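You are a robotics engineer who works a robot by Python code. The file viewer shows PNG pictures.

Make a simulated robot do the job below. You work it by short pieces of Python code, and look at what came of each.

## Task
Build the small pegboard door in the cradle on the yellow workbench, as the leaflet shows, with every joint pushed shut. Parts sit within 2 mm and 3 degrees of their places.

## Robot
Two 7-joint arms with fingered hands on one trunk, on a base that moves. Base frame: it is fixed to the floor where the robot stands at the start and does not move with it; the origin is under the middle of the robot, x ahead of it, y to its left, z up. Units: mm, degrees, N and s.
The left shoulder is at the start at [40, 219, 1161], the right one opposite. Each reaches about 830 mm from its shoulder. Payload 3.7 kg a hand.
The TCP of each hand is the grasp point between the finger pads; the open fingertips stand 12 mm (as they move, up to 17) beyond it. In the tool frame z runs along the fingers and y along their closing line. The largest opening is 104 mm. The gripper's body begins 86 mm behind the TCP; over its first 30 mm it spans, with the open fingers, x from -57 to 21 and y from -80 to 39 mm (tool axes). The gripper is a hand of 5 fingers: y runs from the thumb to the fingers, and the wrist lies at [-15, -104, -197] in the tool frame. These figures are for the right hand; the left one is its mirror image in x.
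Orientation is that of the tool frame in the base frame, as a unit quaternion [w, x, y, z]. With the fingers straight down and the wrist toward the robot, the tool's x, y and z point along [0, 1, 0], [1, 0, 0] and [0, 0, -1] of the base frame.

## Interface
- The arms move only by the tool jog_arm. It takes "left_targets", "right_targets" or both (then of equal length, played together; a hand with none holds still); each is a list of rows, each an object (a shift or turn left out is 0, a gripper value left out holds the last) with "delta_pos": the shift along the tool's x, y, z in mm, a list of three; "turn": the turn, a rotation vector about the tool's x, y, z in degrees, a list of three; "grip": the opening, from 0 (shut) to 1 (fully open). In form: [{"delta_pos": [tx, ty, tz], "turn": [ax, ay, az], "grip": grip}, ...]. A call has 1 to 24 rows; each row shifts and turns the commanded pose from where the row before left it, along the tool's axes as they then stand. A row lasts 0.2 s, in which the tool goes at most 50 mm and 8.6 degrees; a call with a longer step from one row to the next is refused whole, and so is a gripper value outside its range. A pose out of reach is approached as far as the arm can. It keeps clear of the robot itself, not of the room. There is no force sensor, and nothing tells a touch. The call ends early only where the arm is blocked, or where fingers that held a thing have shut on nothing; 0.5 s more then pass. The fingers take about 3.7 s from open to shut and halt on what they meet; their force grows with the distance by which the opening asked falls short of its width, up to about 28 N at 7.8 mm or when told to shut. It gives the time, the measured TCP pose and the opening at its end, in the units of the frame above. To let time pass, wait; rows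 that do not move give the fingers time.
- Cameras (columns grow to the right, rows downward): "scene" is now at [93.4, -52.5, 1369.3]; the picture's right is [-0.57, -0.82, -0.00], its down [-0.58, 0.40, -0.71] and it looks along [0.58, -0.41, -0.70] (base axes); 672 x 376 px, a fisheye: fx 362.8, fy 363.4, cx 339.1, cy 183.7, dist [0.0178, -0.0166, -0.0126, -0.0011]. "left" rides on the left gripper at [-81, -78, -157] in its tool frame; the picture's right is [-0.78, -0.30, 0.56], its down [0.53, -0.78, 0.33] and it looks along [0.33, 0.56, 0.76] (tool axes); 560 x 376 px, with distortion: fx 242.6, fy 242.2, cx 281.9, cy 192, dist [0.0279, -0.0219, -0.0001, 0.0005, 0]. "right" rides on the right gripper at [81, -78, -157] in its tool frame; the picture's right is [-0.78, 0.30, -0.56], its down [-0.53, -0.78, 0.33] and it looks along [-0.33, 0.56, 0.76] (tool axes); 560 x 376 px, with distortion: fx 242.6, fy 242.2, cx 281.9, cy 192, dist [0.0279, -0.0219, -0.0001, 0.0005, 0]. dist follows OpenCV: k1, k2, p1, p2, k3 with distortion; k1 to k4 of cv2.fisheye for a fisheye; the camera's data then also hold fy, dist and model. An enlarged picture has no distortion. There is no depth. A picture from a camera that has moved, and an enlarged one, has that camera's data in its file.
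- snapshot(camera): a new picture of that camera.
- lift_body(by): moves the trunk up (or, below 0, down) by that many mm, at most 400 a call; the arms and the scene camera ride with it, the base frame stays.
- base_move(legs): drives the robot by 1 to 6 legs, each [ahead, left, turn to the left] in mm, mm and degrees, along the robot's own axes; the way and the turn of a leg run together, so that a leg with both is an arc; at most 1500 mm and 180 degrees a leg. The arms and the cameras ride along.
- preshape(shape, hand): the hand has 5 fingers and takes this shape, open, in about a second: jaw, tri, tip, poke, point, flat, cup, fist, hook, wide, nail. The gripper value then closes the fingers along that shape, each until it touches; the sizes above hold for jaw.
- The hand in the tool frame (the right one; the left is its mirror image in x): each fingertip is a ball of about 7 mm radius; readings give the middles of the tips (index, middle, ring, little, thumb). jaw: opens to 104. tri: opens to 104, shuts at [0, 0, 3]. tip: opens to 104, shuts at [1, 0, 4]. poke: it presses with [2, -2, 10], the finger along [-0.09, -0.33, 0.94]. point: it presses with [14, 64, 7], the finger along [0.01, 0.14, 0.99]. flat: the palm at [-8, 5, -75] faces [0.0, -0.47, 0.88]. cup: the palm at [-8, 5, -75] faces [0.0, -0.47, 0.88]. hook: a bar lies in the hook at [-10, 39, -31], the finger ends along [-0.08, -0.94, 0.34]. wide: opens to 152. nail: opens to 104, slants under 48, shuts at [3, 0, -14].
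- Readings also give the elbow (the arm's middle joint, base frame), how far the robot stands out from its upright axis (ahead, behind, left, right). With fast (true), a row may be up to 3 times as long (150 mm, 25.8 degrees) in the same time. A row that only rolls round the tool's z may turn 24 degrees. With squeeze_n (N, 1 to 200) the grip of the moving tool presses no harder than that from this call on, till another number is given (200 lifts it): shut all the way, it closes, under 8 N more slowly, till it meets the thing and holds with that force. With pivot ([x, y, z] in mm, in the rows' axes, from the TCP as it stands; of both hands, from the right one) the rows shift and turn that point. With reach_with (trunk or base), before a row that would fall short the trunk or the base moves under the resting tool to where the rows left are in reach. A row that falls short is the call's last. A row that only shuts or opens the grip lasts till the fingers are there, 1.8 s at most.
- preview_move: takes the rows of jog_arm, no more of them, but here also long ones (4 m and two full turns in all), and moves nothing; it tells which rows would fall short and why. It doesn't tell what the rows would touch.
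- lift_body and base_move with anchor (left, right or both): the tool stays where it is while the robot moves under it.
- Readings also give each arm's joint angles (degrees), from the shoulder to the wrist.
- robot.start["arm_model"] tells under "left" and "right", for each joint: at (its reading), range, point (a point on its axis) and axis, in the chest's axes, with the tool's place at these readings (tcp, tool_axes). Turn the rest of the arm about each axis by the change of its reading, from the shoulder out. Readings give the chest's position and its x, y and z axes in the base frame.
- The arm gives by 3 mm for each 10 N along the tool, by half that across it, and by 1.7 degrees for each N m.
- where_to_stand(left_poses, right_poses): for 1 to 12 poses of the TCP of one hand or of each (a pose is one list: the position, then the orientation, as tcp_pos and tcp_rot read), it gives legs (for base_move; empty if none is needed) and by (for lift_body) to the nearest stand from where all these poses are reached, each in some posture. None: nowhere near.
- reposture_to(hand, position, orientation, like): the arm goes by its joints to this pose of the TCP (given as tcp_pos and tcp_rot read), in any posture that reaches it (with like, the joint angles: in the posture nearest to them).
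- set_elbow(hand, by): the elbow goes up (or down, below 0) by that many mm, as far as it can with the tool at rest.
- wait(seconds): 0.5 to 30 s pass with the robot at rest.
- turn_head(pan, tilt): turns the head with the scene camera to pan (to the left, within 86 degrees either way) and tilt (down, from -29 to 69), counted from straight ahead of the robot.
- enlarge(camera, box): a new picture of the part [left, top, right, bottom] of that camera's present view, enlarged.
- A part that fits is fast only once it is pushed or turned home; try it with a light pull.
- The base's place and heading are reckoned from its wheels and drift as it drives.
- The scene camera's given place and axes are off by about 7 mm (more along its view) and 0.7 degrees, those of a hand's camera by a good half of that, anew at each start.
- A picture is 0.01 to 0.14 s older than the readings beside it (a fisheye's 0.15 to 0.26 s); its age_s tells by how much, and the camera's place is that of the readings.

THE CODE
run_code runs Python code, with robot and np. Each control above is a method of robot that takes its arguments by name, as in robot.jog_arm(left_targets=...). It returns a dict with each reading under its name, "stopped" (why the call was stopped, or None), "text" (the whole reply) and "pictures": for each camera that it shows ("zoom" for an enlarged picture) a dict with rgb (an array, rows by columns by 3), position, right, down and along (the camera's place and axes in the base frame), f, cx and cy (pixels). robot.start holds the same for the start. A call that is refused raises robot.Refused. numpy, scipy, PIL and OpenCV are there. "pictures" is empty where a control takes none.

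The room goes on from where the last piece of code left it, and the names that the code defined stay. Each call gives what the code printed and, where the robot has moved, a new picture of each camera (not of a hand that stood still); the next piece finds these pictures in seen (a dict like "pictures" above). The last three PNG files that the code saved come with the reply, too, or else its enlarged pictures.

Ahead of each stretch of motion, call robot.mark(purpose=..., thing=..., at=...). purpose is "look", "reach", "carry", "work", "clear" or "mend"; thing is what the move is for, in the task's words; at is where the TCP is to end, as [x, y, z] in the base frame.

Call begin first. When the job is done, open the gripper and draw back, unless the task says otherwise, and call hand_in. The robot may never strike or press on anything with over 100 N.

Request:
begin()

```text
The code runs in /workdir/runs/start0.
time_s: 0.0
left_tcp_pos: [426.1, -1.0, 1113.8]
left_tcp_rot: [-0.001, 0.708, 0.707, -0.001]
left_finger_gap: 103.8
left_shape: jaw
left_fingertips: [[-6.0, 58.9, 3.1], [11.4, 59.1, 4.8], [28.3, 60.1, -0.4], [43.0, 57.0, -19.0], [-0.1, -59.4, 2.5]]
left_joint angles: [108.3, 19.2, -79.4, 111.3, 74.9, -100.1, 89.2]
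left_elbow: [328.9, 303.5, 1260.5]
right_tcp_pos: [348.8, -382.9, 1088.4]
right_tcp_rot: [-0.002, 0.707, 0.707, 0.0]
right_finger_gap: 103.7
right_shape: jaw
right_fingertips: [[6.3, 58.0, 2.4], [-11.6, 59.4, 4.6], [-28.0, 58.6, 0.2], [-43.2, 57.0, -19.5], [0.1, -58.9, 1.7]]
right_joint angles: [16.7, 71.4, 26.6, 129.5, 79.5, -105.0, 30.6]
right_elbow: [82.6, -523.6, 1078.6]
trunk travel left (down, up): [-398.0, 73.0]
robot x, y, heading: [0.5, 1.5, 0.2]
stands out: [503.0, 345.0, 363.0, 599.0]
chest position: [0.8, -2.3, 1160.0]
chest axes: [[1.0, 0.0, -0.0014], [0.0, 1.0, 0.0017], [0.0014, -0.0017, 1.0]]
head pan, tilt: [-35.0, 44.6]
at 0 s; pictures: scene, right, left
```

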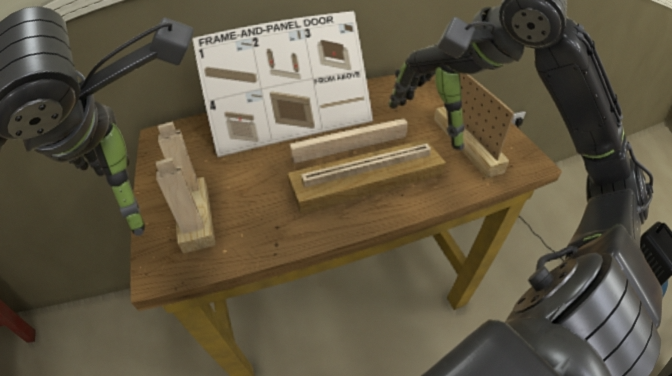

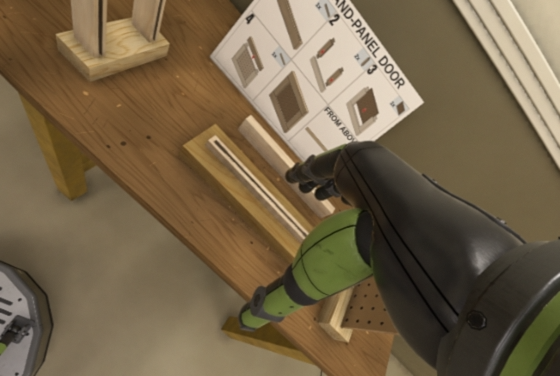

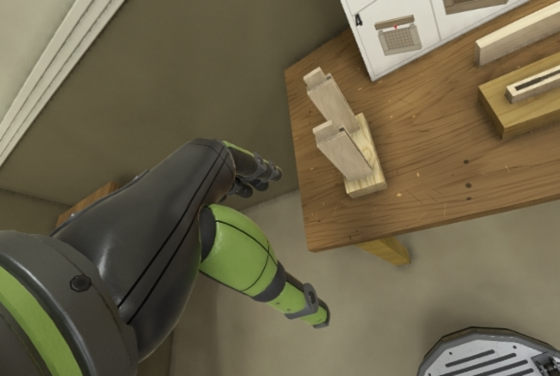

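```python
from PIL import Image
print(robot.start.keys())
print(robot.start['arm_model'])
r=robot.enlarge(camera='scene', box=[185,5,385,160])
print(r['text'])
z=r['pictures']['zoom']; print({k:(v if k!='rgb' else v.shape) for k,v in z.items()})
Image.fromarray(z['rgb']).save('leaf.png')
for k,v in robot.start['pictures'].items(): print(k,{a:(b if a!='rgb' else b.shape) for a,b in v.items()})
```

```text
dict_keys(['stopped', 'text', 'time_s', 'left_tcp_pos', 'left_tcp_rot', 'left_finger_gap', 'left_shape', 'left_fingertips', 'left_joint angles', 'left_elbow', 'right_tcp_pos', 'right_tcp_rot', 'right_finger_gap', 'right_shape', 'right_fingertips', 'right_joint angles', 'right_elbow', 'trunk travel left (down, up)', 'robot x, y, heading', 'stands out', 'chest position', 'chest axes', 'head pan, tilt', 'pictures', 'arm_model'])
{'left': {'at': [108.31, 19.16, -79.44, 111.25, 74.9, -100.06, 89.19], 'range': [[-66.0, 170.0], [-23.0, 147.0], [-147.0, 147.0], [2.0, 144.0], [-164.0, 164.0], [-115.0, 115.0], [-172.0, 172.0]], 'point': [[38.4, 152.6, 0.4], [38.4, 221.2, 0.3], [123.7, 252.4, 28.6], [327.7, 306.9, 100.1], [337.5, 214.0, 121.8], [318.9, 18.1, 151.8], [352.0, 18.0, 107.9]], 'axis': [[0.0, -1.0, 0.0017], [-0.3154, 0.0016, 0.949], [-0.8964, -0.3287, -0.2974], [0.3672, -0.1748, -0.9136], [0.0935, 0.9842, -0.1507], [-0.7978, -0.0165, -0.6027], [-0.6028, 0.0019, 0.7979]], 'slides': [False, False, False, False, False, False, False], 'tcp': [423.6, 2.6, -45.3], 'tool_axes': [[-0.0007, 1.0, -0.0029], [1.0, 0.0007, 0.0012], [0.0012, -0.0029, -1.0]]}, 'right': {'at': [16.73, 71.36, 26.63, 129.53, 79.53, -105.03, 30.64], 'range': [[-66.0, 170.0], [-23.0, 147.0], [-147.0, 147.0], [2.0, 144.0], [-164.0, 164.0], [-115.0, 115.0], [-172.0, 172.0]], 'point': [[38.4, -148.6, 0.9], [38.4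, -217.1, 1.0], [47.2, -307.3, -27.9], [82.4, -520.7, -82.2], [140.6, -490.9, -12.2], [241.5, -392.5, 128.5], [274.6, -392.6, 84.6]], 'axis': [[0.0, -1.0, 0.0017], [-0.9573, -0.0005, -0.2891], [0.0924, -0.9481, -0.3044], [-0.674, -0.2846, 0.6817], [0.5065, 0.4938, 0.7068], [0.4064, -0.8597, 0.3094], [0.6032, -0.0019, -0.7976]], 'slides': [False, False, False, False, False, False, False], 'tcp': [346.2, -378.0, -68.6], 'tool_axes': [[0.0, 1.0, -0.0024], [1.0, 0.0, 0.0017], [0.0017, -0.0024, -1.0]]}}
2.93 times; it has an f, cx and cy of its own
{'position': array([  93.4,  -52.5, 1369.3]), 'right': array([-5.737e-01, -8.191e-01, -6.000e-04]), 'down': array([-0.5764,  0.4043, -0.7101]), 'along': array([ 0.5819, -0.407 , -0.7041]), 'f': 1063.0, 'cx': 525.1, 'cy': 674.9, 'age_s': 0.224, 'rgb': (672, 672, 3)}
scene {'position': array([  93.4,  -52.5, 1369.3]), 'right': array([-5.737e-01, -8.191e-01, -6.000e-04]), 'down': array([-0.5764,  0.4043, -0.7101]), 'along': array([ 0.5819, -0.407 , -0.7041]), 'f': 362.8, 'cx': 339.1, 'cy': 183.7, 'fy': 363.4, 'dist': array([ 0.0178, -0.0166, -0.0126, -0.0011]), 'model': 'fisheye', 'age_s': 0.224, 'rgb': (376, 672, 3)}
right {'position': array([ 271.6, -301.1, 1247.6]), 'right': array([ 0.297 , -0.7773,  0.5546]), 'down': array([-0.7768, -0.5344, -0.333 ]), 'along': array([ 0.5553, -0.3319, -0.7626]), 'f': 242.6, 'cx': 281.9, 'cy': 192.0, 'fy': 242.2, 'dist': array([ 0.0279, -0.0219, -0.0001,  0.0005,  0.    ]), 'model': 'radial', 'age_s': 0.04, 'rgb': (376, 560, 3)}
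left {'position': array([ 348.6,  -82.4, 1270.2]), 'right': array([-0.2962, -0.7764, -0.5563]), 'down': array([-0.7781,  0.5338, -0.3309]), 'along': array([ 0.5539,  0.3348, -0.7623]), 'f': 242.6, 'cx': 281.9, 'cy': 192.0, 'fy': 242.2, 'dist': array([ 0.0279, -0.0219, -0.0001,  0.0005,  0.    ]), 'model': 'radial', 'age_s': 0.037, 'rgb': (376, 560, 3)}
at 0 s; pictures: leaf.png
```

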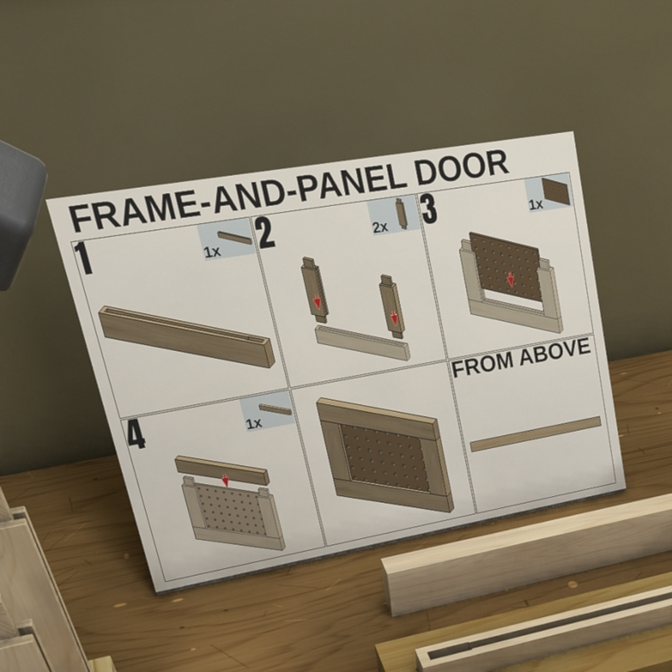

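```python
def zoom(cam, box, name=None):
    r=robot.enlarge(camera=cam, box=box)
    z=r['pictures']['zoom']
    if name: Image.fromarray(z['rgb']).save(name)
    return z
Z={}
Z['l1']=zoom('scene',[195,35,260,100],'a.png')
Z['l2']=zoom('scene',[250,25,315,90],'b.png')
Z['l3']=zoom('scene',[300,15,365,80],'c.png')
```

```text
at 0 s; pictures: a.png, b.png, c.png
```

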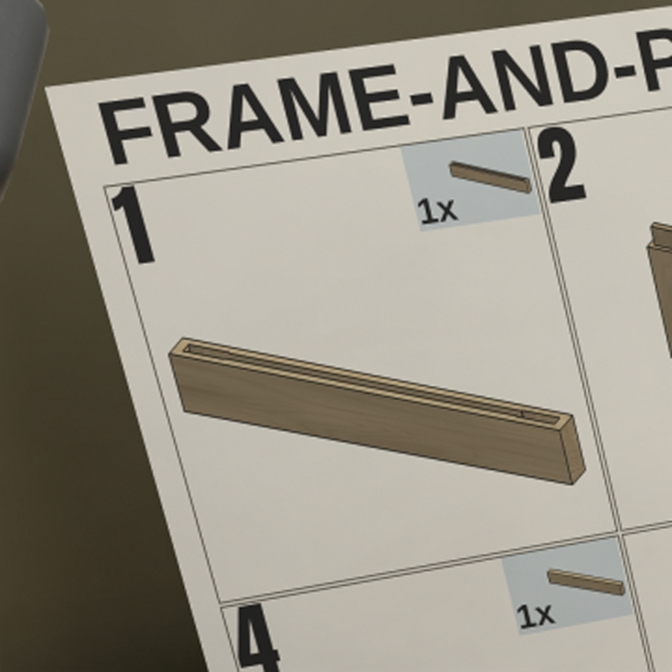

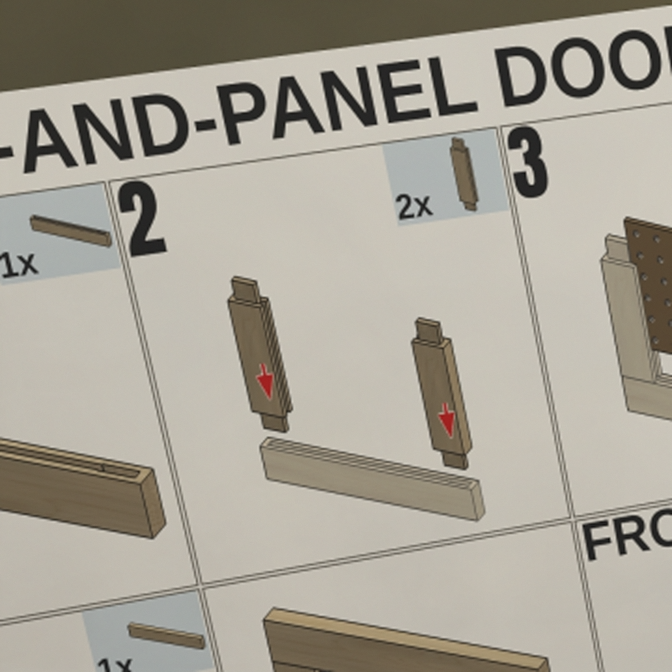

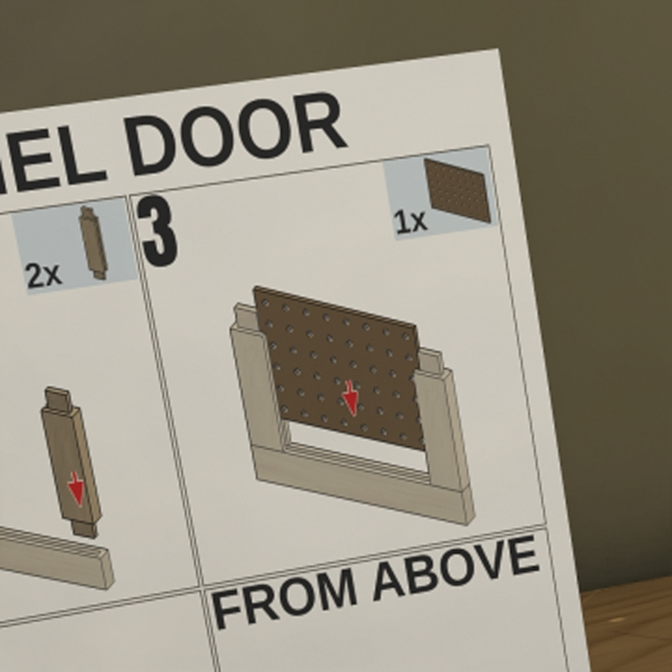

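```python
Z['st']=zoom('scene',[115,115,255,255],'a.png')
Z['cr']=zoom('scene',[280,80,450,250],'b.png')
Z['pn']=zoom('scene',[415,65,535,185],'c.png')
```

```text
at 0 s; pictures: a.png, b.png, c.png
```

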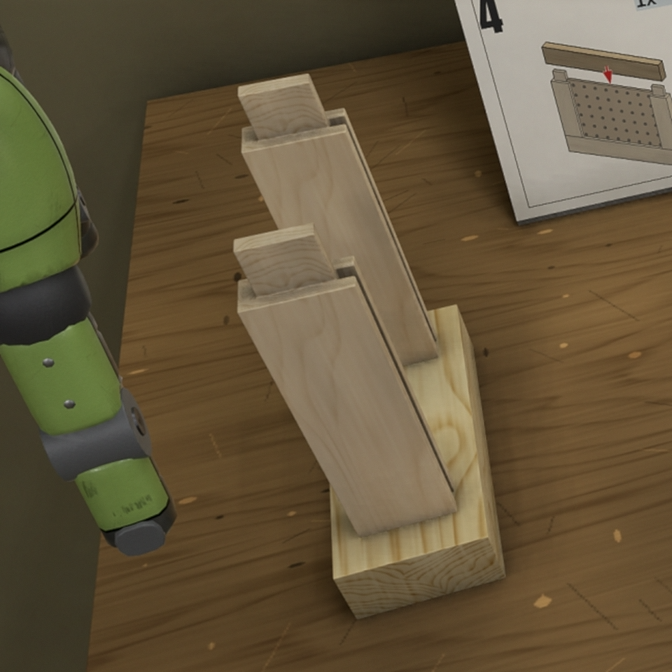

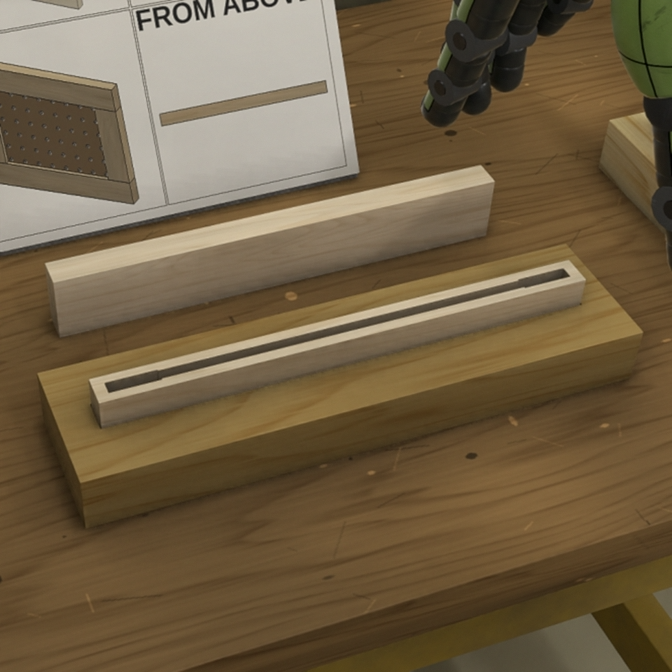

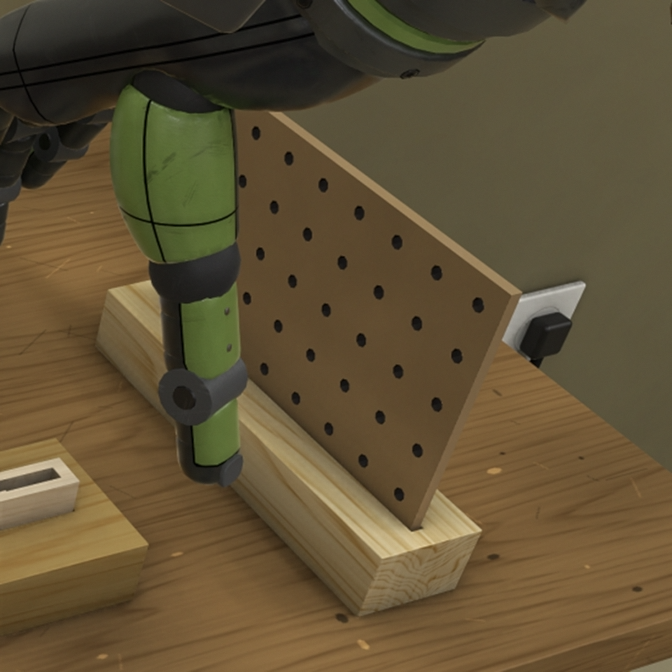

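```python
Z['Lst']=zoom('left',[270,55,420,205],'a.png')
Z['Rcr']=zoom('right',[175,100,345,270],'b.png')
Z['Rst']=zoom('right',[50,0,180,130],'c.png')
```

```text
at 0 s; pictures: a.png, b.png, c.png
```

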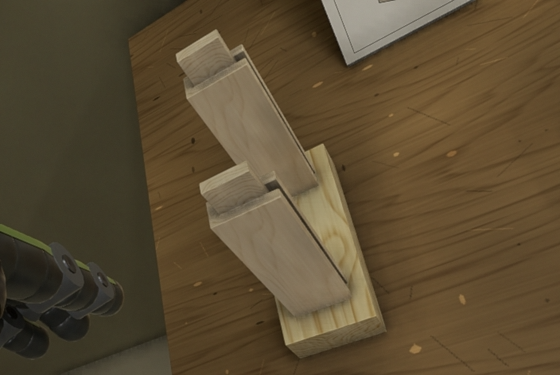

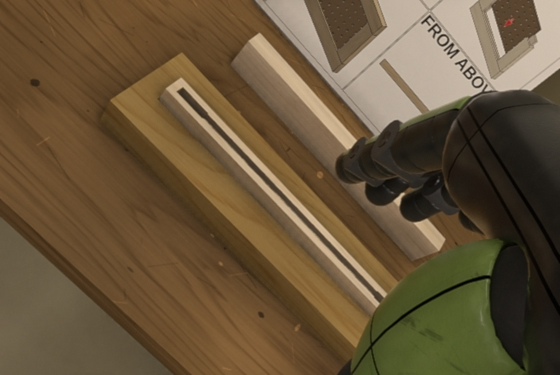

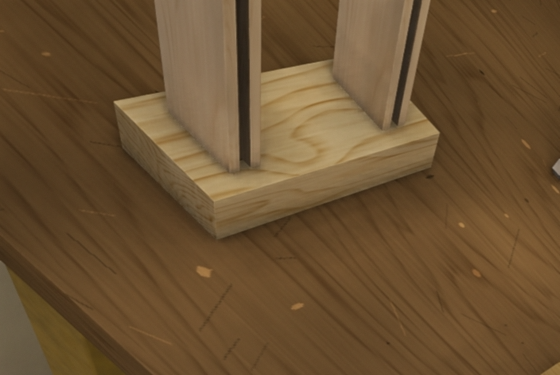

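```python
import cv2
from scipy.spatial.transform import Rotation as Rot
np.set_printoptions(precision=2,suppress=True,linewidth=160)
def camR(c):
    R=np.array([c['right'],c['down'],c['along']],float).T
    u,s,vt=np.linalg.svd(R); return u@vt
def ray(c,uv):
    u,v=uv
    if 'dist' in c:
        K=np.array([[c['f'],0,c['cx']],[0,c['fy'],c['cy']],[0,0,1]])
        p=np.array([[[u,v]]],float)
        q=(cv2.fisheye.undistortPoints(p,K,np.array(c['dist'])) if c['model']=='fisheye' else cv2.undistortPoints(p,K,np.array(c['dist'])))[0,0]
    else: q=((u-c['cx'])/c['f'],(v-c['cy'])/c['f'])
    d=camR(c)@np.array([q[0],q[1],1.]); return np.array(c['position'],float),d/np.linalg.norm(d)
def proj(c,P):
    P=np.atleast_2d(P); q=(P-c['position'])@camR(c)
    if 'dist' in c:
        K=np.array([[c['f'],0,c['cx']],[0,c['fy'],c['cy']],[0,0,1]])
        if c['model']=='fisheye': return cv2.fisheye.projectPoints(q[None].astype(float),np.zeros(3),np.zeros(3),K,np.array(c['dist']))[0][0]
        return cv2.projectPoints(q.astype(float),np.zeros(3),np.zeros(3),K,np.array(c['dist']))[0][:,0]
    return np.c_[c['f']*q[:,0]/q[:,2]+c['cx'],c['f']*q[:,1]/q[:,2]+c['cy']]
def tri(obs):
    A=np.zeros((3,3));b=np.zeros(3);rs=[ray(c,uv) for c,uv in obs]
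    for o,d in rs:
        M=np.eye(3)-np.outer(d,d);A+=M;b+=M@o
    P=np.linalg.solve(A,b)
    return P,np.array([np.linalg.norm(np.cross(P-o,d)) for o,d in rs])
def onz(c,uv,z):
    o,d=ray(c,uv); return o+d*(z-o[2])/d[2]
print('blk top near-right',tri([(Z['st'],(488,538)),(Z['Lst'],(382,314)),(Z['Rst'],(214,201))]))
print('blk bot near-right',tri([(Z['st'],(505,575)),(Z['Lst'],(386,332)),(Z['Rst'],(218,238))]))
print('blk top near-left',tri([(Z['st'],(334,578)),(Z['Lst'],(285,345)),(Z['Rst'],(114,101))]))
print('blk top far-right',tri([(Z['st'],(457,305)),(Z['Lst'],(323,144)),(Z['Rst'],(439,132))]))
print('spot',tri([(Z['st'],(542,601)),(Z['Lst'],(415,349)),(Z['Rst'],(203,271))]))
print('spot',tri([(Z['st'],(617,535)),(Z['Lst'],(462,299)),(Z['Rst'],(297,306))]))
print('st1 shoulder near-left',tri([(Z['st'],(238,309)),(Z['Lst'],(211,227))]))
print('st1 shoulder near-right',tri([(Z['st'],(355,278)),(Z['Lst'],(281,188))]))
print('st1 tenon near-left',tri([(Z['st'],(235,252)),(Z['Lst'],(201,194))]))
print('st1 tenon near-right',tri([(Z['st'],(314,234)),(Z['Lst'],(250,169))]))
print('st2 shoulder near-left',tri([(Z['st'],(243,153)),(Z['Lst'],(187,97))]))
print('st2 shoulder near-right',tri([(Z['st'],(345,125)),(Z['Lst'],(246,59))]))
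print('rail near-left',tri([(Z['cr'],(97,401)),(Z['Rcr'],(160,96))]))
print('rail far-left',tri([(Z['cr'],(90,379)),(Z['Rcr'],(181,78))]))
print('cradle near-left',tri([(Z['cr'],(81,482)),(Z['Rcr'],(109,101))]))
print('cradle far-left',tri([(Z['cr'],(38,374)),(Z['Rcr'],(182,53))]))
print('top rail far-left',tri([(Z['cr'],(46,263)),(Z['Rcr'],(259,33))]))
print('top rail near-left bottom',tri([(Z['cr'],(60,336)),(Z['Rcr'],(232,64))]))
print('top rail far-right',tri([(Z['cr'],(483,166)),(Z['Rcr'],(445,239))]))
print('spot',tri([(Z['cr'],(291,296)),(Z['Rcr'],(320,175))]))
print('spot',tri([(Z['cr'],(471,456)),(Z['Rcr'],(261,314))]))
```

```text
blk top near-right (array([549.18, -86.48, 846.98]), array([4.75, 4.82, 0.6 ]))
blk bot near-right (array([551.6 , -84.93, 813.28]), array([2.63, 2.44, 0.83]))
blk top near-left (array([569.67, -19.  , 844.13]), array([2.39, 2.63, 0.32]))
blk top far-right (array([ 710.47, -127.49,  845.57]), array([3.37, 3.13, 0.86]))
spot (array([527.92, -94.02, 812.64]), array([2.74, 2.57, 0.31]))
spot (array([ 543.24, -139.18,  812.77]), array([2.85, 2.43, 0.51]))
st1 shoulder near-left (array([586.86, -36.03, 989.59]), array([2.96, 2.96]))
st1 shoulder near-right (array([578.84, -79.75, 990.11]), array([3.48, 3.48]))
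st1 tenon near-left (array([ 592.45,  -43.9 , 1011.28]), array([2.57, 2.57]))
st1 tenon near-right (array([ 582.93,  -72.56, 1013.69]), array([3.2, 3.2]))
st2 shoulder near-left (array([698.42, -63.66, 983.84]), array([3.2, 3.2]))
st2 shoulder near-right (array([ 669.72, -105.66, 1000.  ]), array([3.24, 3.24]))
rail near-left (array([ 549.16, -291.07,  866.06]), array([5.87, 5.87]))
rail far-left (array([ 574.73, -298.02,  862.55]), array([1.48, 1.48]))
cradle near-left (array([ 526.14, -262.56,  845.84]), array([1.81, 1.81]))
cradle far-left (array([ 615.68, -286.28,  841.36]), array([1.23, 1.23]))
top rail far-left (array([ 691.03, -335.05,  849.34]), array([1.46, 1.46]))
top rail near-left bottom (array([ 677.21, -331.98,  802.13]), array([1.18, 1.18]))
top rail far-right (array([ 613.96, -622.54,  849.83]), array([1.86, 1.86]))
spot (array([ 623.25, -473.12,  803.04]), array([2.27, 2.27]))
spot (array([ 446.86, -467.62,  810.41]), array([1.98, 1.98]))
at 0 s; pictures: none, as the robot has not moved
```

```python
import time, os
print(os.cpu_count())
t=time.time()
z=zoom('right',[180,120,273,183],'a.png'); print(time.time()-t, z['f'],z['cx'],z['cy'],z['rgb'].shape,z['position'],z['along'])
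t=time.time()
z=zoom('scene',[280,130,392,242],'b.png'); print(time.time()-t, z['f'],z['cx'],z['cy'],z['rgb'].shape,z['position'],z['along'])
z=zoom('scene',[295,160,335,200],'c.png'); print(time.time()-t, z['f'],z['cx'],z['cy'],z['rgb'].shape,z['position'],z['along'])
```

```text
2
0.6399152278900146 1446.6 609.2 428.8 (375, 560, 3) [ 271.6 -301.1 1247.6] [ 0.56 -0.33 -0.76]
1.1967601776123047 2142.6 355.0 322.0 (672, 672, 3) [  93.4  -52.5 1369.3] [ 0.58 -0.41 -0.7 ]
2.4016056060791016 2506.8 503.3 361.6 (672, 672, 3) [  93.4  -52.5 1369.3] [ 0.58 -0.41 -0.7 ]
at 0 s; pictures: a.png, b.png, c.png
```

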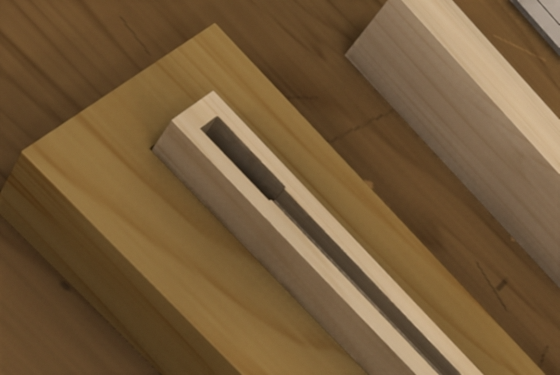

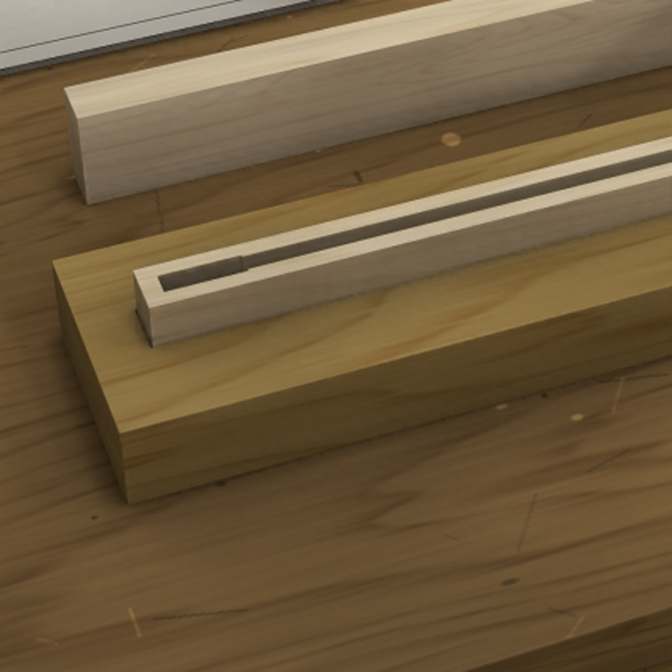

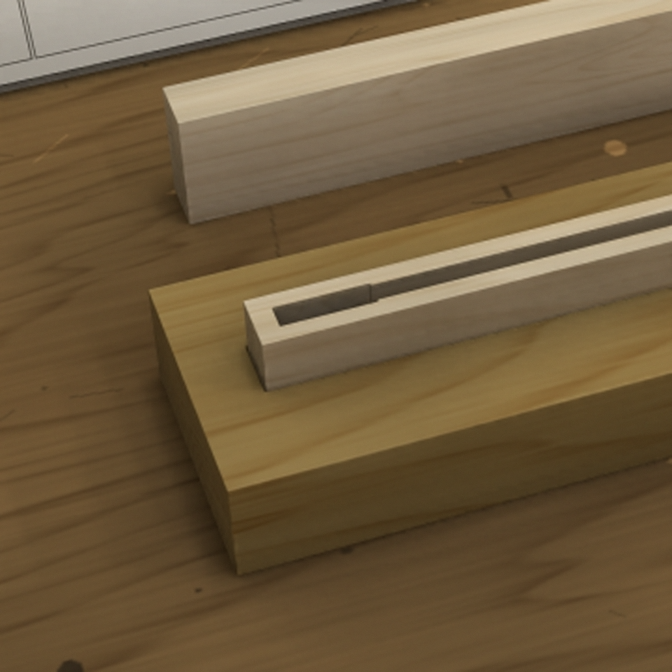

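```python
import pickle
def pano(cam, box=None, F=None):
    if cam=='scene':
        box=box or [110,0,580,330]; tw,th=120,120; F=F or 1900.
    else:
        box=box or [0,0,560,376]; tw,th=120,80; F=F or 1150.
    nx=max(1,int(np.ceil((box[2]-box[0]-tw)/(tw*0.93)))+1); ny=max(1,int(np.ceil((box[3]-box[1]-th)/(th*0.93)))+1)
    tiles=[]
    for y in np.linspace(box[1],max(box[1],box[3]-th),ny):
        for x in np.linspace(box[0],max(box[0],box[2]-tw),nx):
            tiles.append(robot.enlarge(camera=cam,box=[int(x),int(y),int(x)+tw,int(y)+th])['pictures']['zoom'])
    x0=min(-t['cx']/t['f'] for t in tiles);x1=max((t['rgb'].shape[1]-t['cx'])/t['f'] for t in tiles)
    y0=min(-t['cy']/t['f'] for t in tiles);y1=max((t['rgb'].shape[0]-t['cy'])/t['f'] for t in tiles)
    W=int((x1-x0)*F);H=int((y1-y0)*F);cx=-x0*F;cy=-y0*F
    acc=np.zeros((H,W,3),np.float32);wt=np.zeros((H,W),np.float32)
    for t in tiles:
        s=F/t['f'];h,w=t['rgb'].shape[:2]
        ox=cx-s*t['cx'];oy=cy-s*t['cy']
        a=max(0,int(ox));b=max(0,int(oy));c=min(W,int(ox+s*w)+1);d=min(H,int(oy+s*h)+1)
        M=np.array([[s,0,ox-a],[0,s,oy-b]])
        ww=np.minimum.outer(np.minimum(np.arange(h),np.arange(h)[::-1]),np.minimum(np.arange(w),np.arange(w)[::-1])).astype(np.float32).clip(0,40)
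        im=cv2.warpAffine(t['rgb'].astype(np.float32),M,(c-a,d-b),flags=cv2.INTER_CUBIC,borderMode=cv2.BORDER_REPLICATE)
        w2=cv2.warpAffine(ww,M,(c-a,d-b))
        acc[b:d,a:c]+=im*w2[...,None];wt[b:d,a:c]+=w2
    img=(acc/np.maximum(wt,1e-6)[...,None]).clip(0,255).astype(np.uint8)
    t=tiles[0]
    return dict(position=np.array(t['position']),right=t['right'],down=t['down'],along=t['along'],f=F,cx=cx,cy=cy,rgb=img,cam=cam)
def small(c,name,w=1100):
    im=c['rgb'];s=w/im.shape[1];Image.fromarray(cv2.resize(im,None,fx=s,fy=s,interpolation=cv2.INTER_AREA)).save(name);return s
t=time.time()
V={}
V['s0']=pano('scene'); V['r0']=pano('right',[0,0,440,376]); V['l0']=pano('left',[190,0,560,340])
print(time.time()-t,[v['rgb'].shape for v in V.values()])
print(small(V['s0'],'a.png'),small(V['r0'],'b.png'),small(V['l0'],'c.png'))
pickle.dump(V,open('V0.pkl','wb'))
```

```text
31.2236909866333 [(2332, 3220, 3), (1863, 2142, 3), (1662, 1800, 3)]
0.3416149068322981 0.5135387488328664 0.6111111111111112
at 0 s; pictures: a.png, b.png, c.png
```

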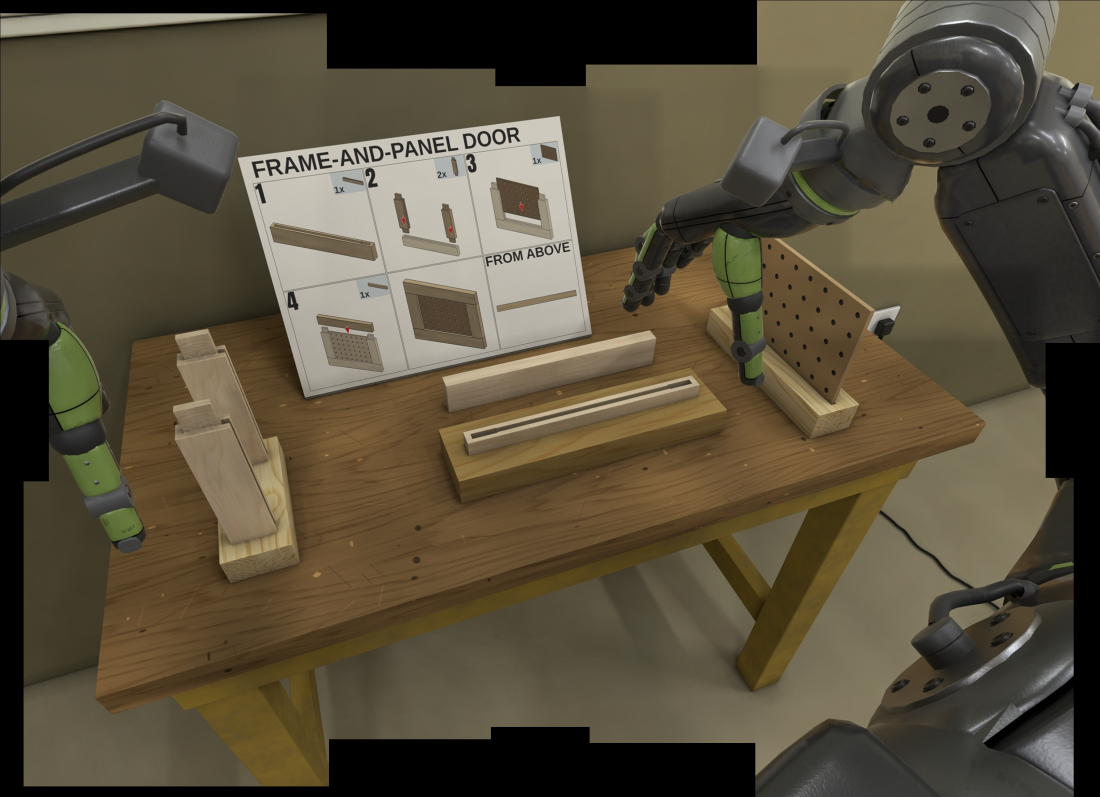

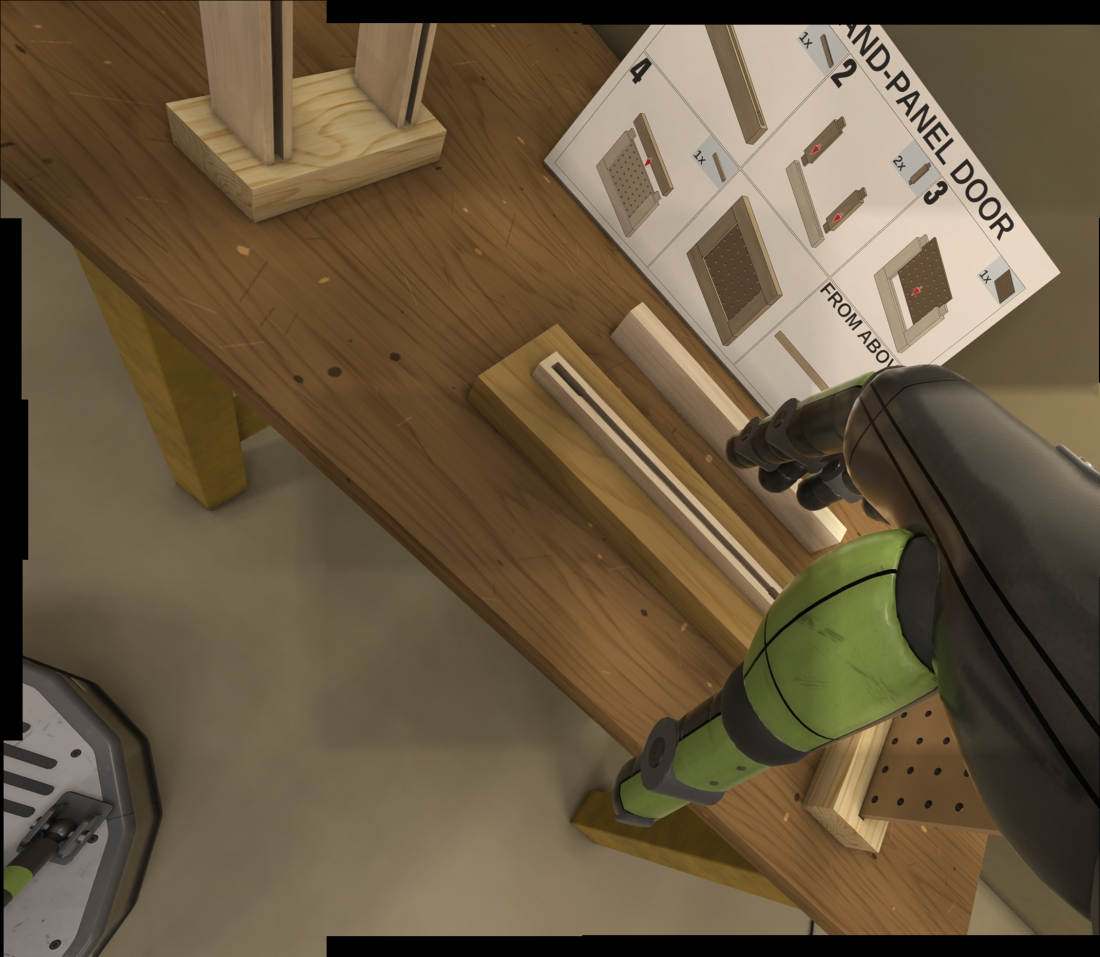

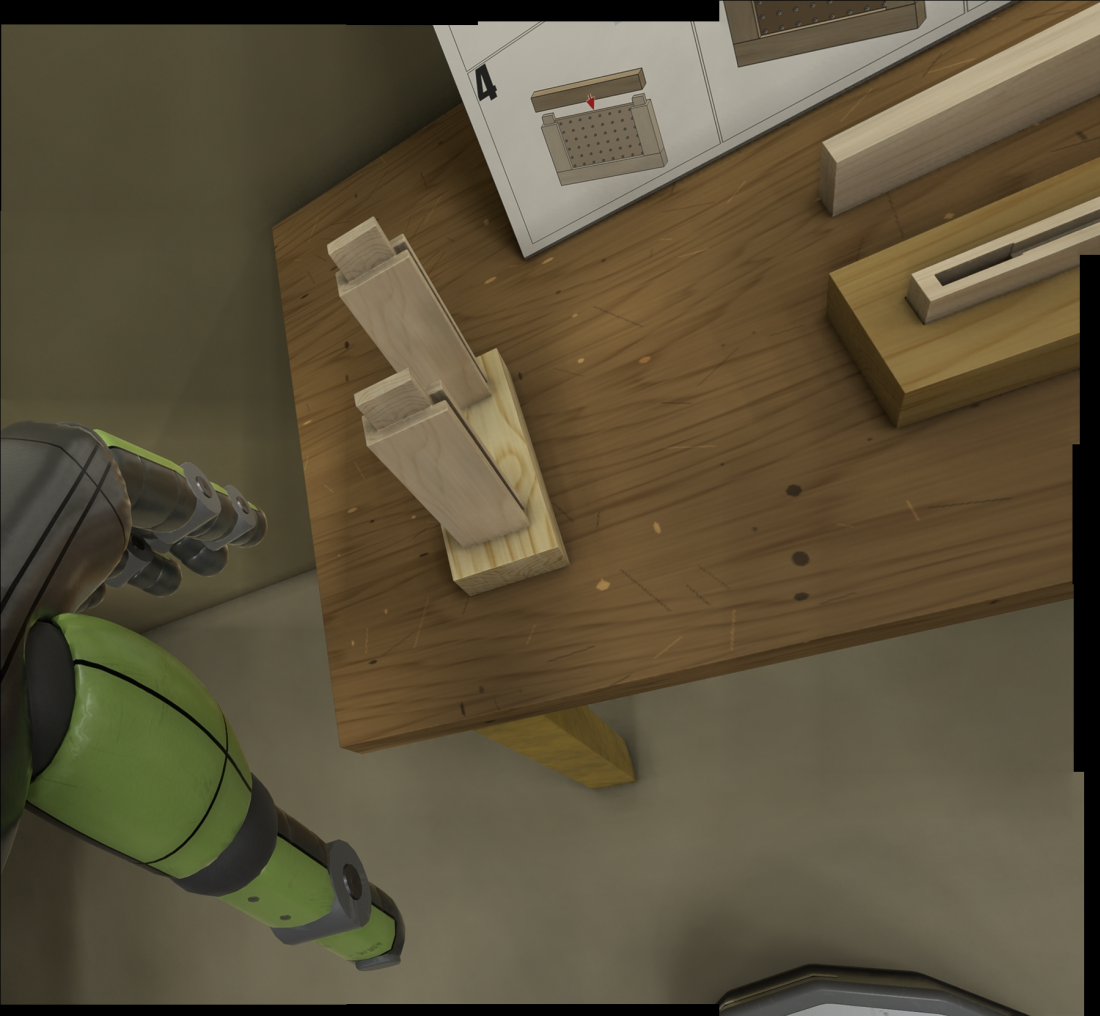

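```python
ss,sr,sl=0.3416149,0.5135387,0.6111111
S0,R0,L0=V['s0'],V['r0'],V['l0']
A=lambda *a:np.array(a,float)
for n,p in dict(fl=(96,698),fr=(985,422),bl=(134,341)).items(): print(n,onz(S0,A(*p)/ss,810))
print(onz(L0,A(340,746)/sl,810),onz(L0,A(1070,580)/sl,810),onz(L0,A(274,229)/sl,810))
print('leaf bl',tri([(S0,A(305,397)/ss),(R0,A(545,161)/sr),(L0,A(524,257)/sl)]))
print('leaf tr',tri([(S0,A(559,117)/ss),(R0,A(1060,272)/sr)]))
print('leaf br',onz(S0,A(591,333)/ss,812))
print('leg',onz(S0,A(752,691)/ss,0),onz(S0,A(779,683)/ss,0),onz(R0,A(212,510)/sr,0),onz(L0,A(597,790)/sl,0))
print('base front', onz(R0,A(160,810)/sr,200), onz(L0,A(830,965)/sl,200))
print('panel bottom near',tri([(S0,A(833,402)/ss),(R0,A(862,817)/sr)]))
print('holder near-left top',tri([(S0,A(818,415)/ss),(R0,A(838,820)/sr)]))
def rect(c,O,e1,e2,n1,n2,res):
    # image x along e1, y along e2
    R=camR(c);K=np.array([[c['f'],0,c['cx']],[0,c['f'],c['cy']],[0,0,1]])
    H=K@R.T@np.c_[e1*res,e2*res,O-c['position']]
    im=cv2.warpPerspective(c['rgb'],H,(n1,n2),flags=cv2.INTER_LINEAR|cv2.WARP_INVERSE_MAP)
    yy,xx=np.mgrid[0:n2,0:n1]
    im[(H[2,0]*xx+H[2,1]*yy+H[2,2])<=1]=0
    return im,H
th=np.radians(-15);U=A(np.cos(th),np.sin(th),0);W_=A(-np.sin(th),np.cos(th),0)
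for c,n in ((S0,'a'),(R0,'b'),(L0,'c')):
    im,H=rect(c,U*1000+W_*250+A(0,0,810),-W_,-U,1100,600,1.0);Image.fromarray(im).save(n+'.png')
```

```text
fl [519.17 117.36 810.  ]
fr [ 261.51 -877.39  810.  ]
bl [1072.95  -27.3   810.  ]
[520.33 112.03 810.  ] [ 418.34 -263.88  810.  ] [1060.95  -36.27  810.  ]
leaf bl (array([ 795.83, -187.81,  816.61]), array([4.08, 0.97, 3.39]))
leaf tr (array([ 871.65, -647.21, 1057.69]), array([1.33, 1.33]))
leaf br [ 701.03 -587.64  812.  ]
leg [ 333.68 -808.28    0.  ] [ 311.99 -870.77    0.  ] [545.07  13.83   0.  ] [550.79  64.36   0.  ]
base front [ 166.68 -220.92  200.  ] [261.75 -78.19 200.  ]
panel bottom near (array([ 363.77, -678.41,  870.77]), array([1.96, 1.96]))
holder near-left top (array([ 353.98, -641.44,  878.8 ]), array([6.56, 6.56]))
at 0 s; pictures: a.png, b.png, c.png
```

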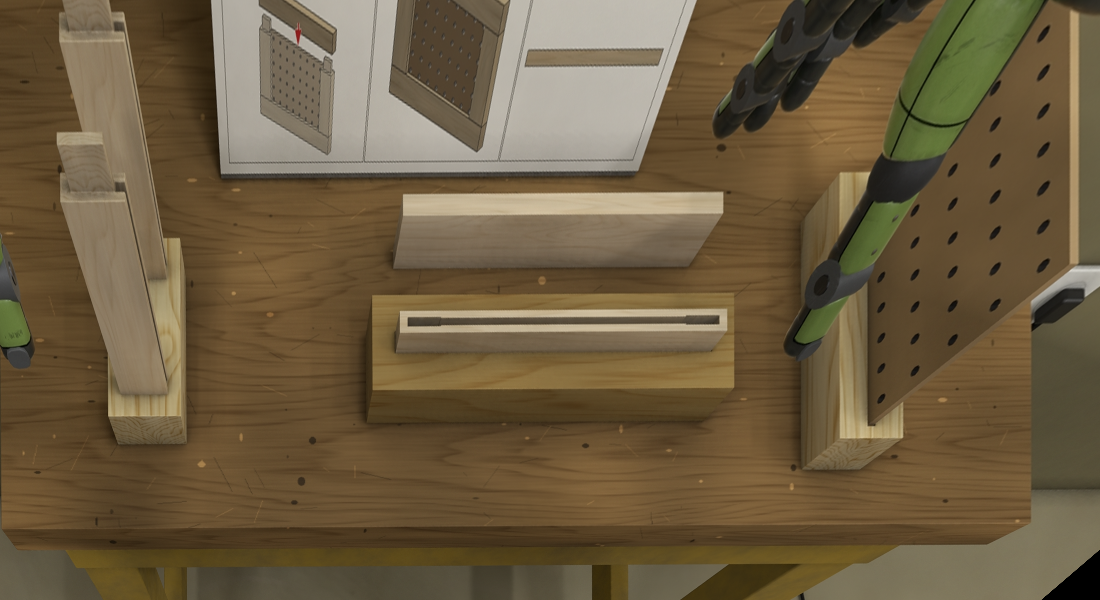

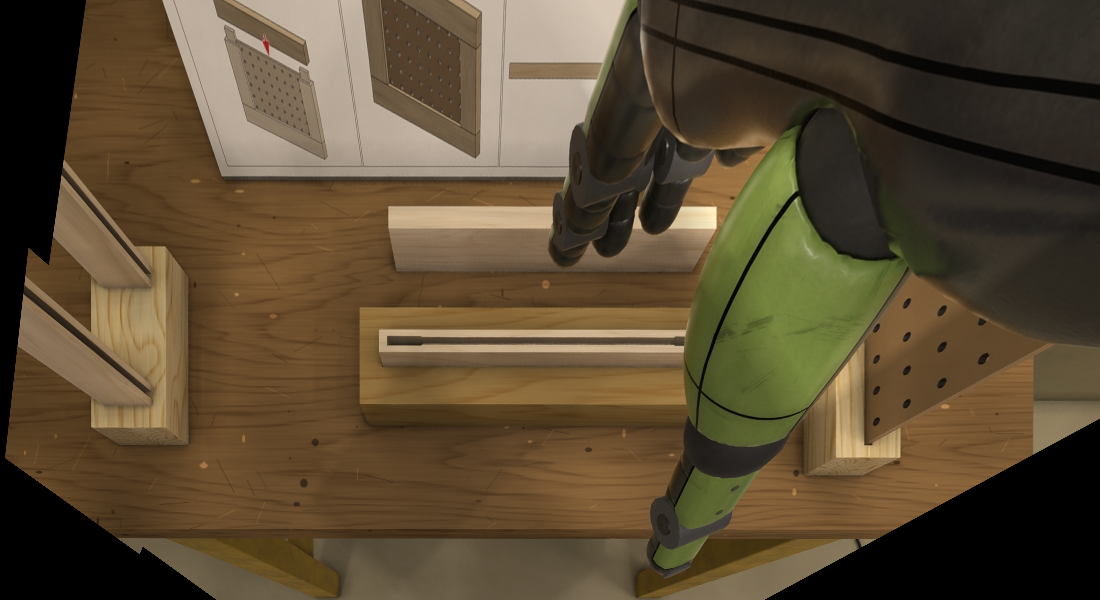

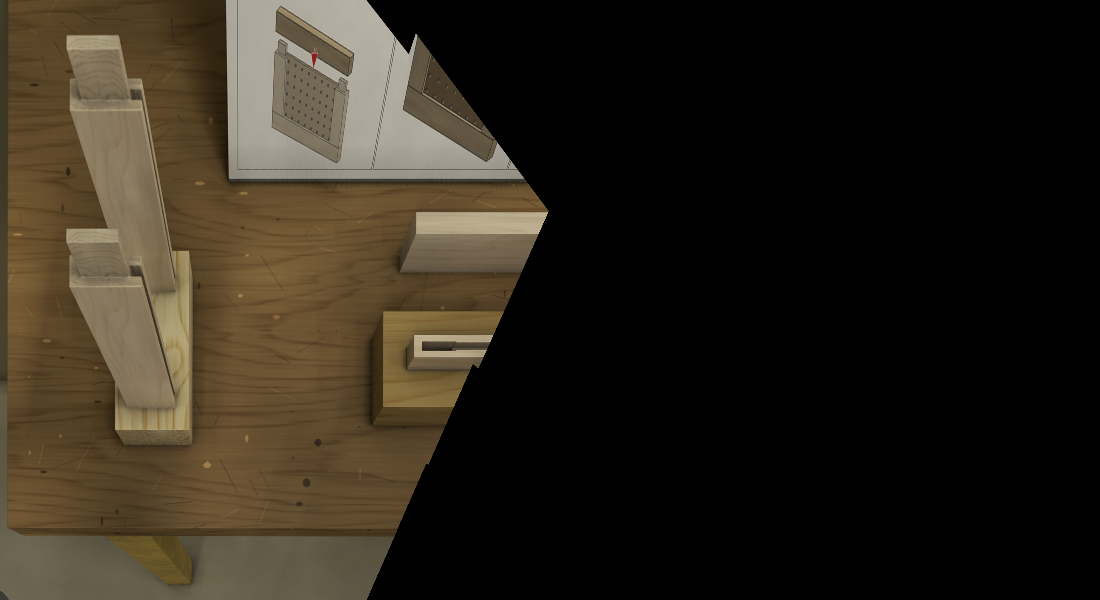

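```python
from scipy.optimize import least_squares
from scipy.sparse import lil_matrix
def T(R,p): M=np.eye(4);M[:3,:3]=R;M[:3,3]=p;return M
inv=np.linalg.inv
Rz=lambda d:Rot.from_euler('z',d,degrees=True).as_matrix()
Rx=lambda d:Rot.from_euler('x',d,degrees=True).as_matrix()
Ry=lambda d:Rot.from_euler('y',d,degrees=True).as_matrix()
RV=lambda v:Rot.from_rotvec(np.radians(v)).as_matrix()
rv=lambda R:np.degrees(Rot.from_matrix(R[:3,:3]).as_rotvec())
T_wb=T(Rz(-15),[0,0,0])   # bench frame in base frame
def camT(c): return T(camR(c),c['position'])
def setT(c,M): c['position']=M[:3,3].copy();c['right'],c['down'],c['along']=M[:3,0].copy(),M[:3,1].copy(),M[:3,2].copy()
for c in V.values():
    c['nom']=camT(c); setT(c,inv(T_wb)@c['nom']); c['rd']={k:v for k,v in robot.start.items() if k not in('pictures',)}
bl=(inv(T_wb)@A(795.8,-187.8,815,1))[:3]; tr=(inv(T_wb)@A(871.65,-647.2,1057.7,1))[:3]; print(bl,tr)
up=tr-bl;up[1]=0;print(np.linalg.norm(up));up/=np.linalg.norm(up)
RES=0.5
PL={'bench':dict(O=A(1040,250,810),e1=A(0,-1,0),e2=A(-1,0,0),n1=2080,n2=1130,res=RES),
    'leaf':dict(O=bl+up*310+A(0,10,0),e1=A(0,-1,0),e2=-up,n1=900,n2=640,res=RES)}
def hp(im):
    g=np.log(im.astype(np.float32).mean(2)+8)
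    return cv2.GaussianBlur(g,(0,0),1.0)-cv2.GaussianBlur(g,(0,0),6)
def woodmask(im):
    h=cv2.cvtColor(cv2.GaussianBlur(im,(0,0),2),cv2.COLOR_RGB2HSV)
    return (h[...,0]>=11)&(h[...,0]<=18)&(h[...,1]>105)&(h[...,2]>35)
HW=22
LM=[]  # landmarks
def add_landmarks(key,plane,n=400,mind=24):
    c=V[key];im,H=rect(c,**PL[plane]);g=hp(im);p=PL[plane]
    m=(woodmask(im) if plane=='bench' else im.sum(2)>0).astype(np.uint8)
    if plane=='bench': m=cv2.morphologyEx(m,cv2.MORPH_CLOSE,np.ones((21,21)))
    else: m[:45]=0;m[-45:]=0;m[:,:20]=0;m[:,-50:]=0
    m=cv2.erode(m,np.ones((2*HW+9,2*HW+9)),borderValue=0)
    for l in LM:
        if l['plane']==plane:
            d=l['P']-p['O'];cv2.circle(m,(int(d@p['e1']/RES),int(d@p['e2']/RES)),mind,0,-1)
    pts=cv2.goodFeaturesToTrack(g,n,0.004 if plane=='bench' else 0.01,mind,mask=m,blockSize=15)
    k=0
    for x,y in pts[:,0].astype(int):
        q=H@A(x,y,1)
        LM.append(dict(plane=plane,P=p['O']+RES*(x*p['e1']+y*p['e2']),t=g[y-HW:y+HW+1,x-HW:x+HW+1].copy(),obs={key:q[:2]/q[2]},src=key));k+=1
    return k
def match(key,sr=24,thr=0.72):
    c=V[key];cnt={}
    for pn,p in PL.items():
        im,H=rect(c,**p);g=hp(im);Hi=inv(H);cnt[pn]=0
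        for l in LM:
            if l['plane']!=pn or l['src']==key: continue
            l['obs'].pop(key,None)
            if (l['P']-c['position'])@c['along']<20: continue
            uv=proj(c,l['P'])[0];q=Hi@A(*uv,1);x,y=np.round(q[:2]/q[2]).astype(int)
            a=HW+sr
            if x-a<0 or y-a<0 or x+a>=p['n1'] or y+a>=p['n2']: continue
            if im[y-HW:y+HW,x-HW:x+HW].sum(2).min()==0: continue
            r=cv2.matchTemplate(g[y-a:y+a+1,x-a:x+a+1],l['t'],cv2.TM_CCOEFF_NORMED)
            j,i=np.unravel_index(r.argmax(),r.shape)
            if r[j,i]<thr or i in(0,2*sr) or j in(0,2*sr): continue
            gx=(r[j,i+1]-r[j,i-1])/2;gy=(r[j+1,i]-r[j-1,i])/2
            hxx=r[j,i+1]+r[j,i-1]-2*r[j,i];hyy=r[j+1,i]+r[j-1,i]-2*r[j,i];hxy=(r[j+1,i+1]+r[j-1,i-1]-r[j+1,i-1]-r[j-1,i+1])/4
            d=-np.linalg.solve([[hxx,hxy],[hxy,hyy]],[gx,gy])
            if np.abs(d).max()>1.2: continue
            q=H@A(x+i-sr+d[0],y+j-sr+d[1],1);l['obs'][key]=q[:2]/q[2];cnt[pn]+=1
    return cnt
print(add_landmarks('s0','bench'),add_landmarks('s0','leaf',150))
print(match('r0',30),match('l0',30))
```

```text
[817.29  24.57 815.  ] [1009.46 -399.55 1057.7 ]
309.56650993896346
205 73
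{'bench': 105, 'leaf': 69} {'bench': 82, 'leaf': 15}
at 0 s; pictures: none, as the robot has not moved
```

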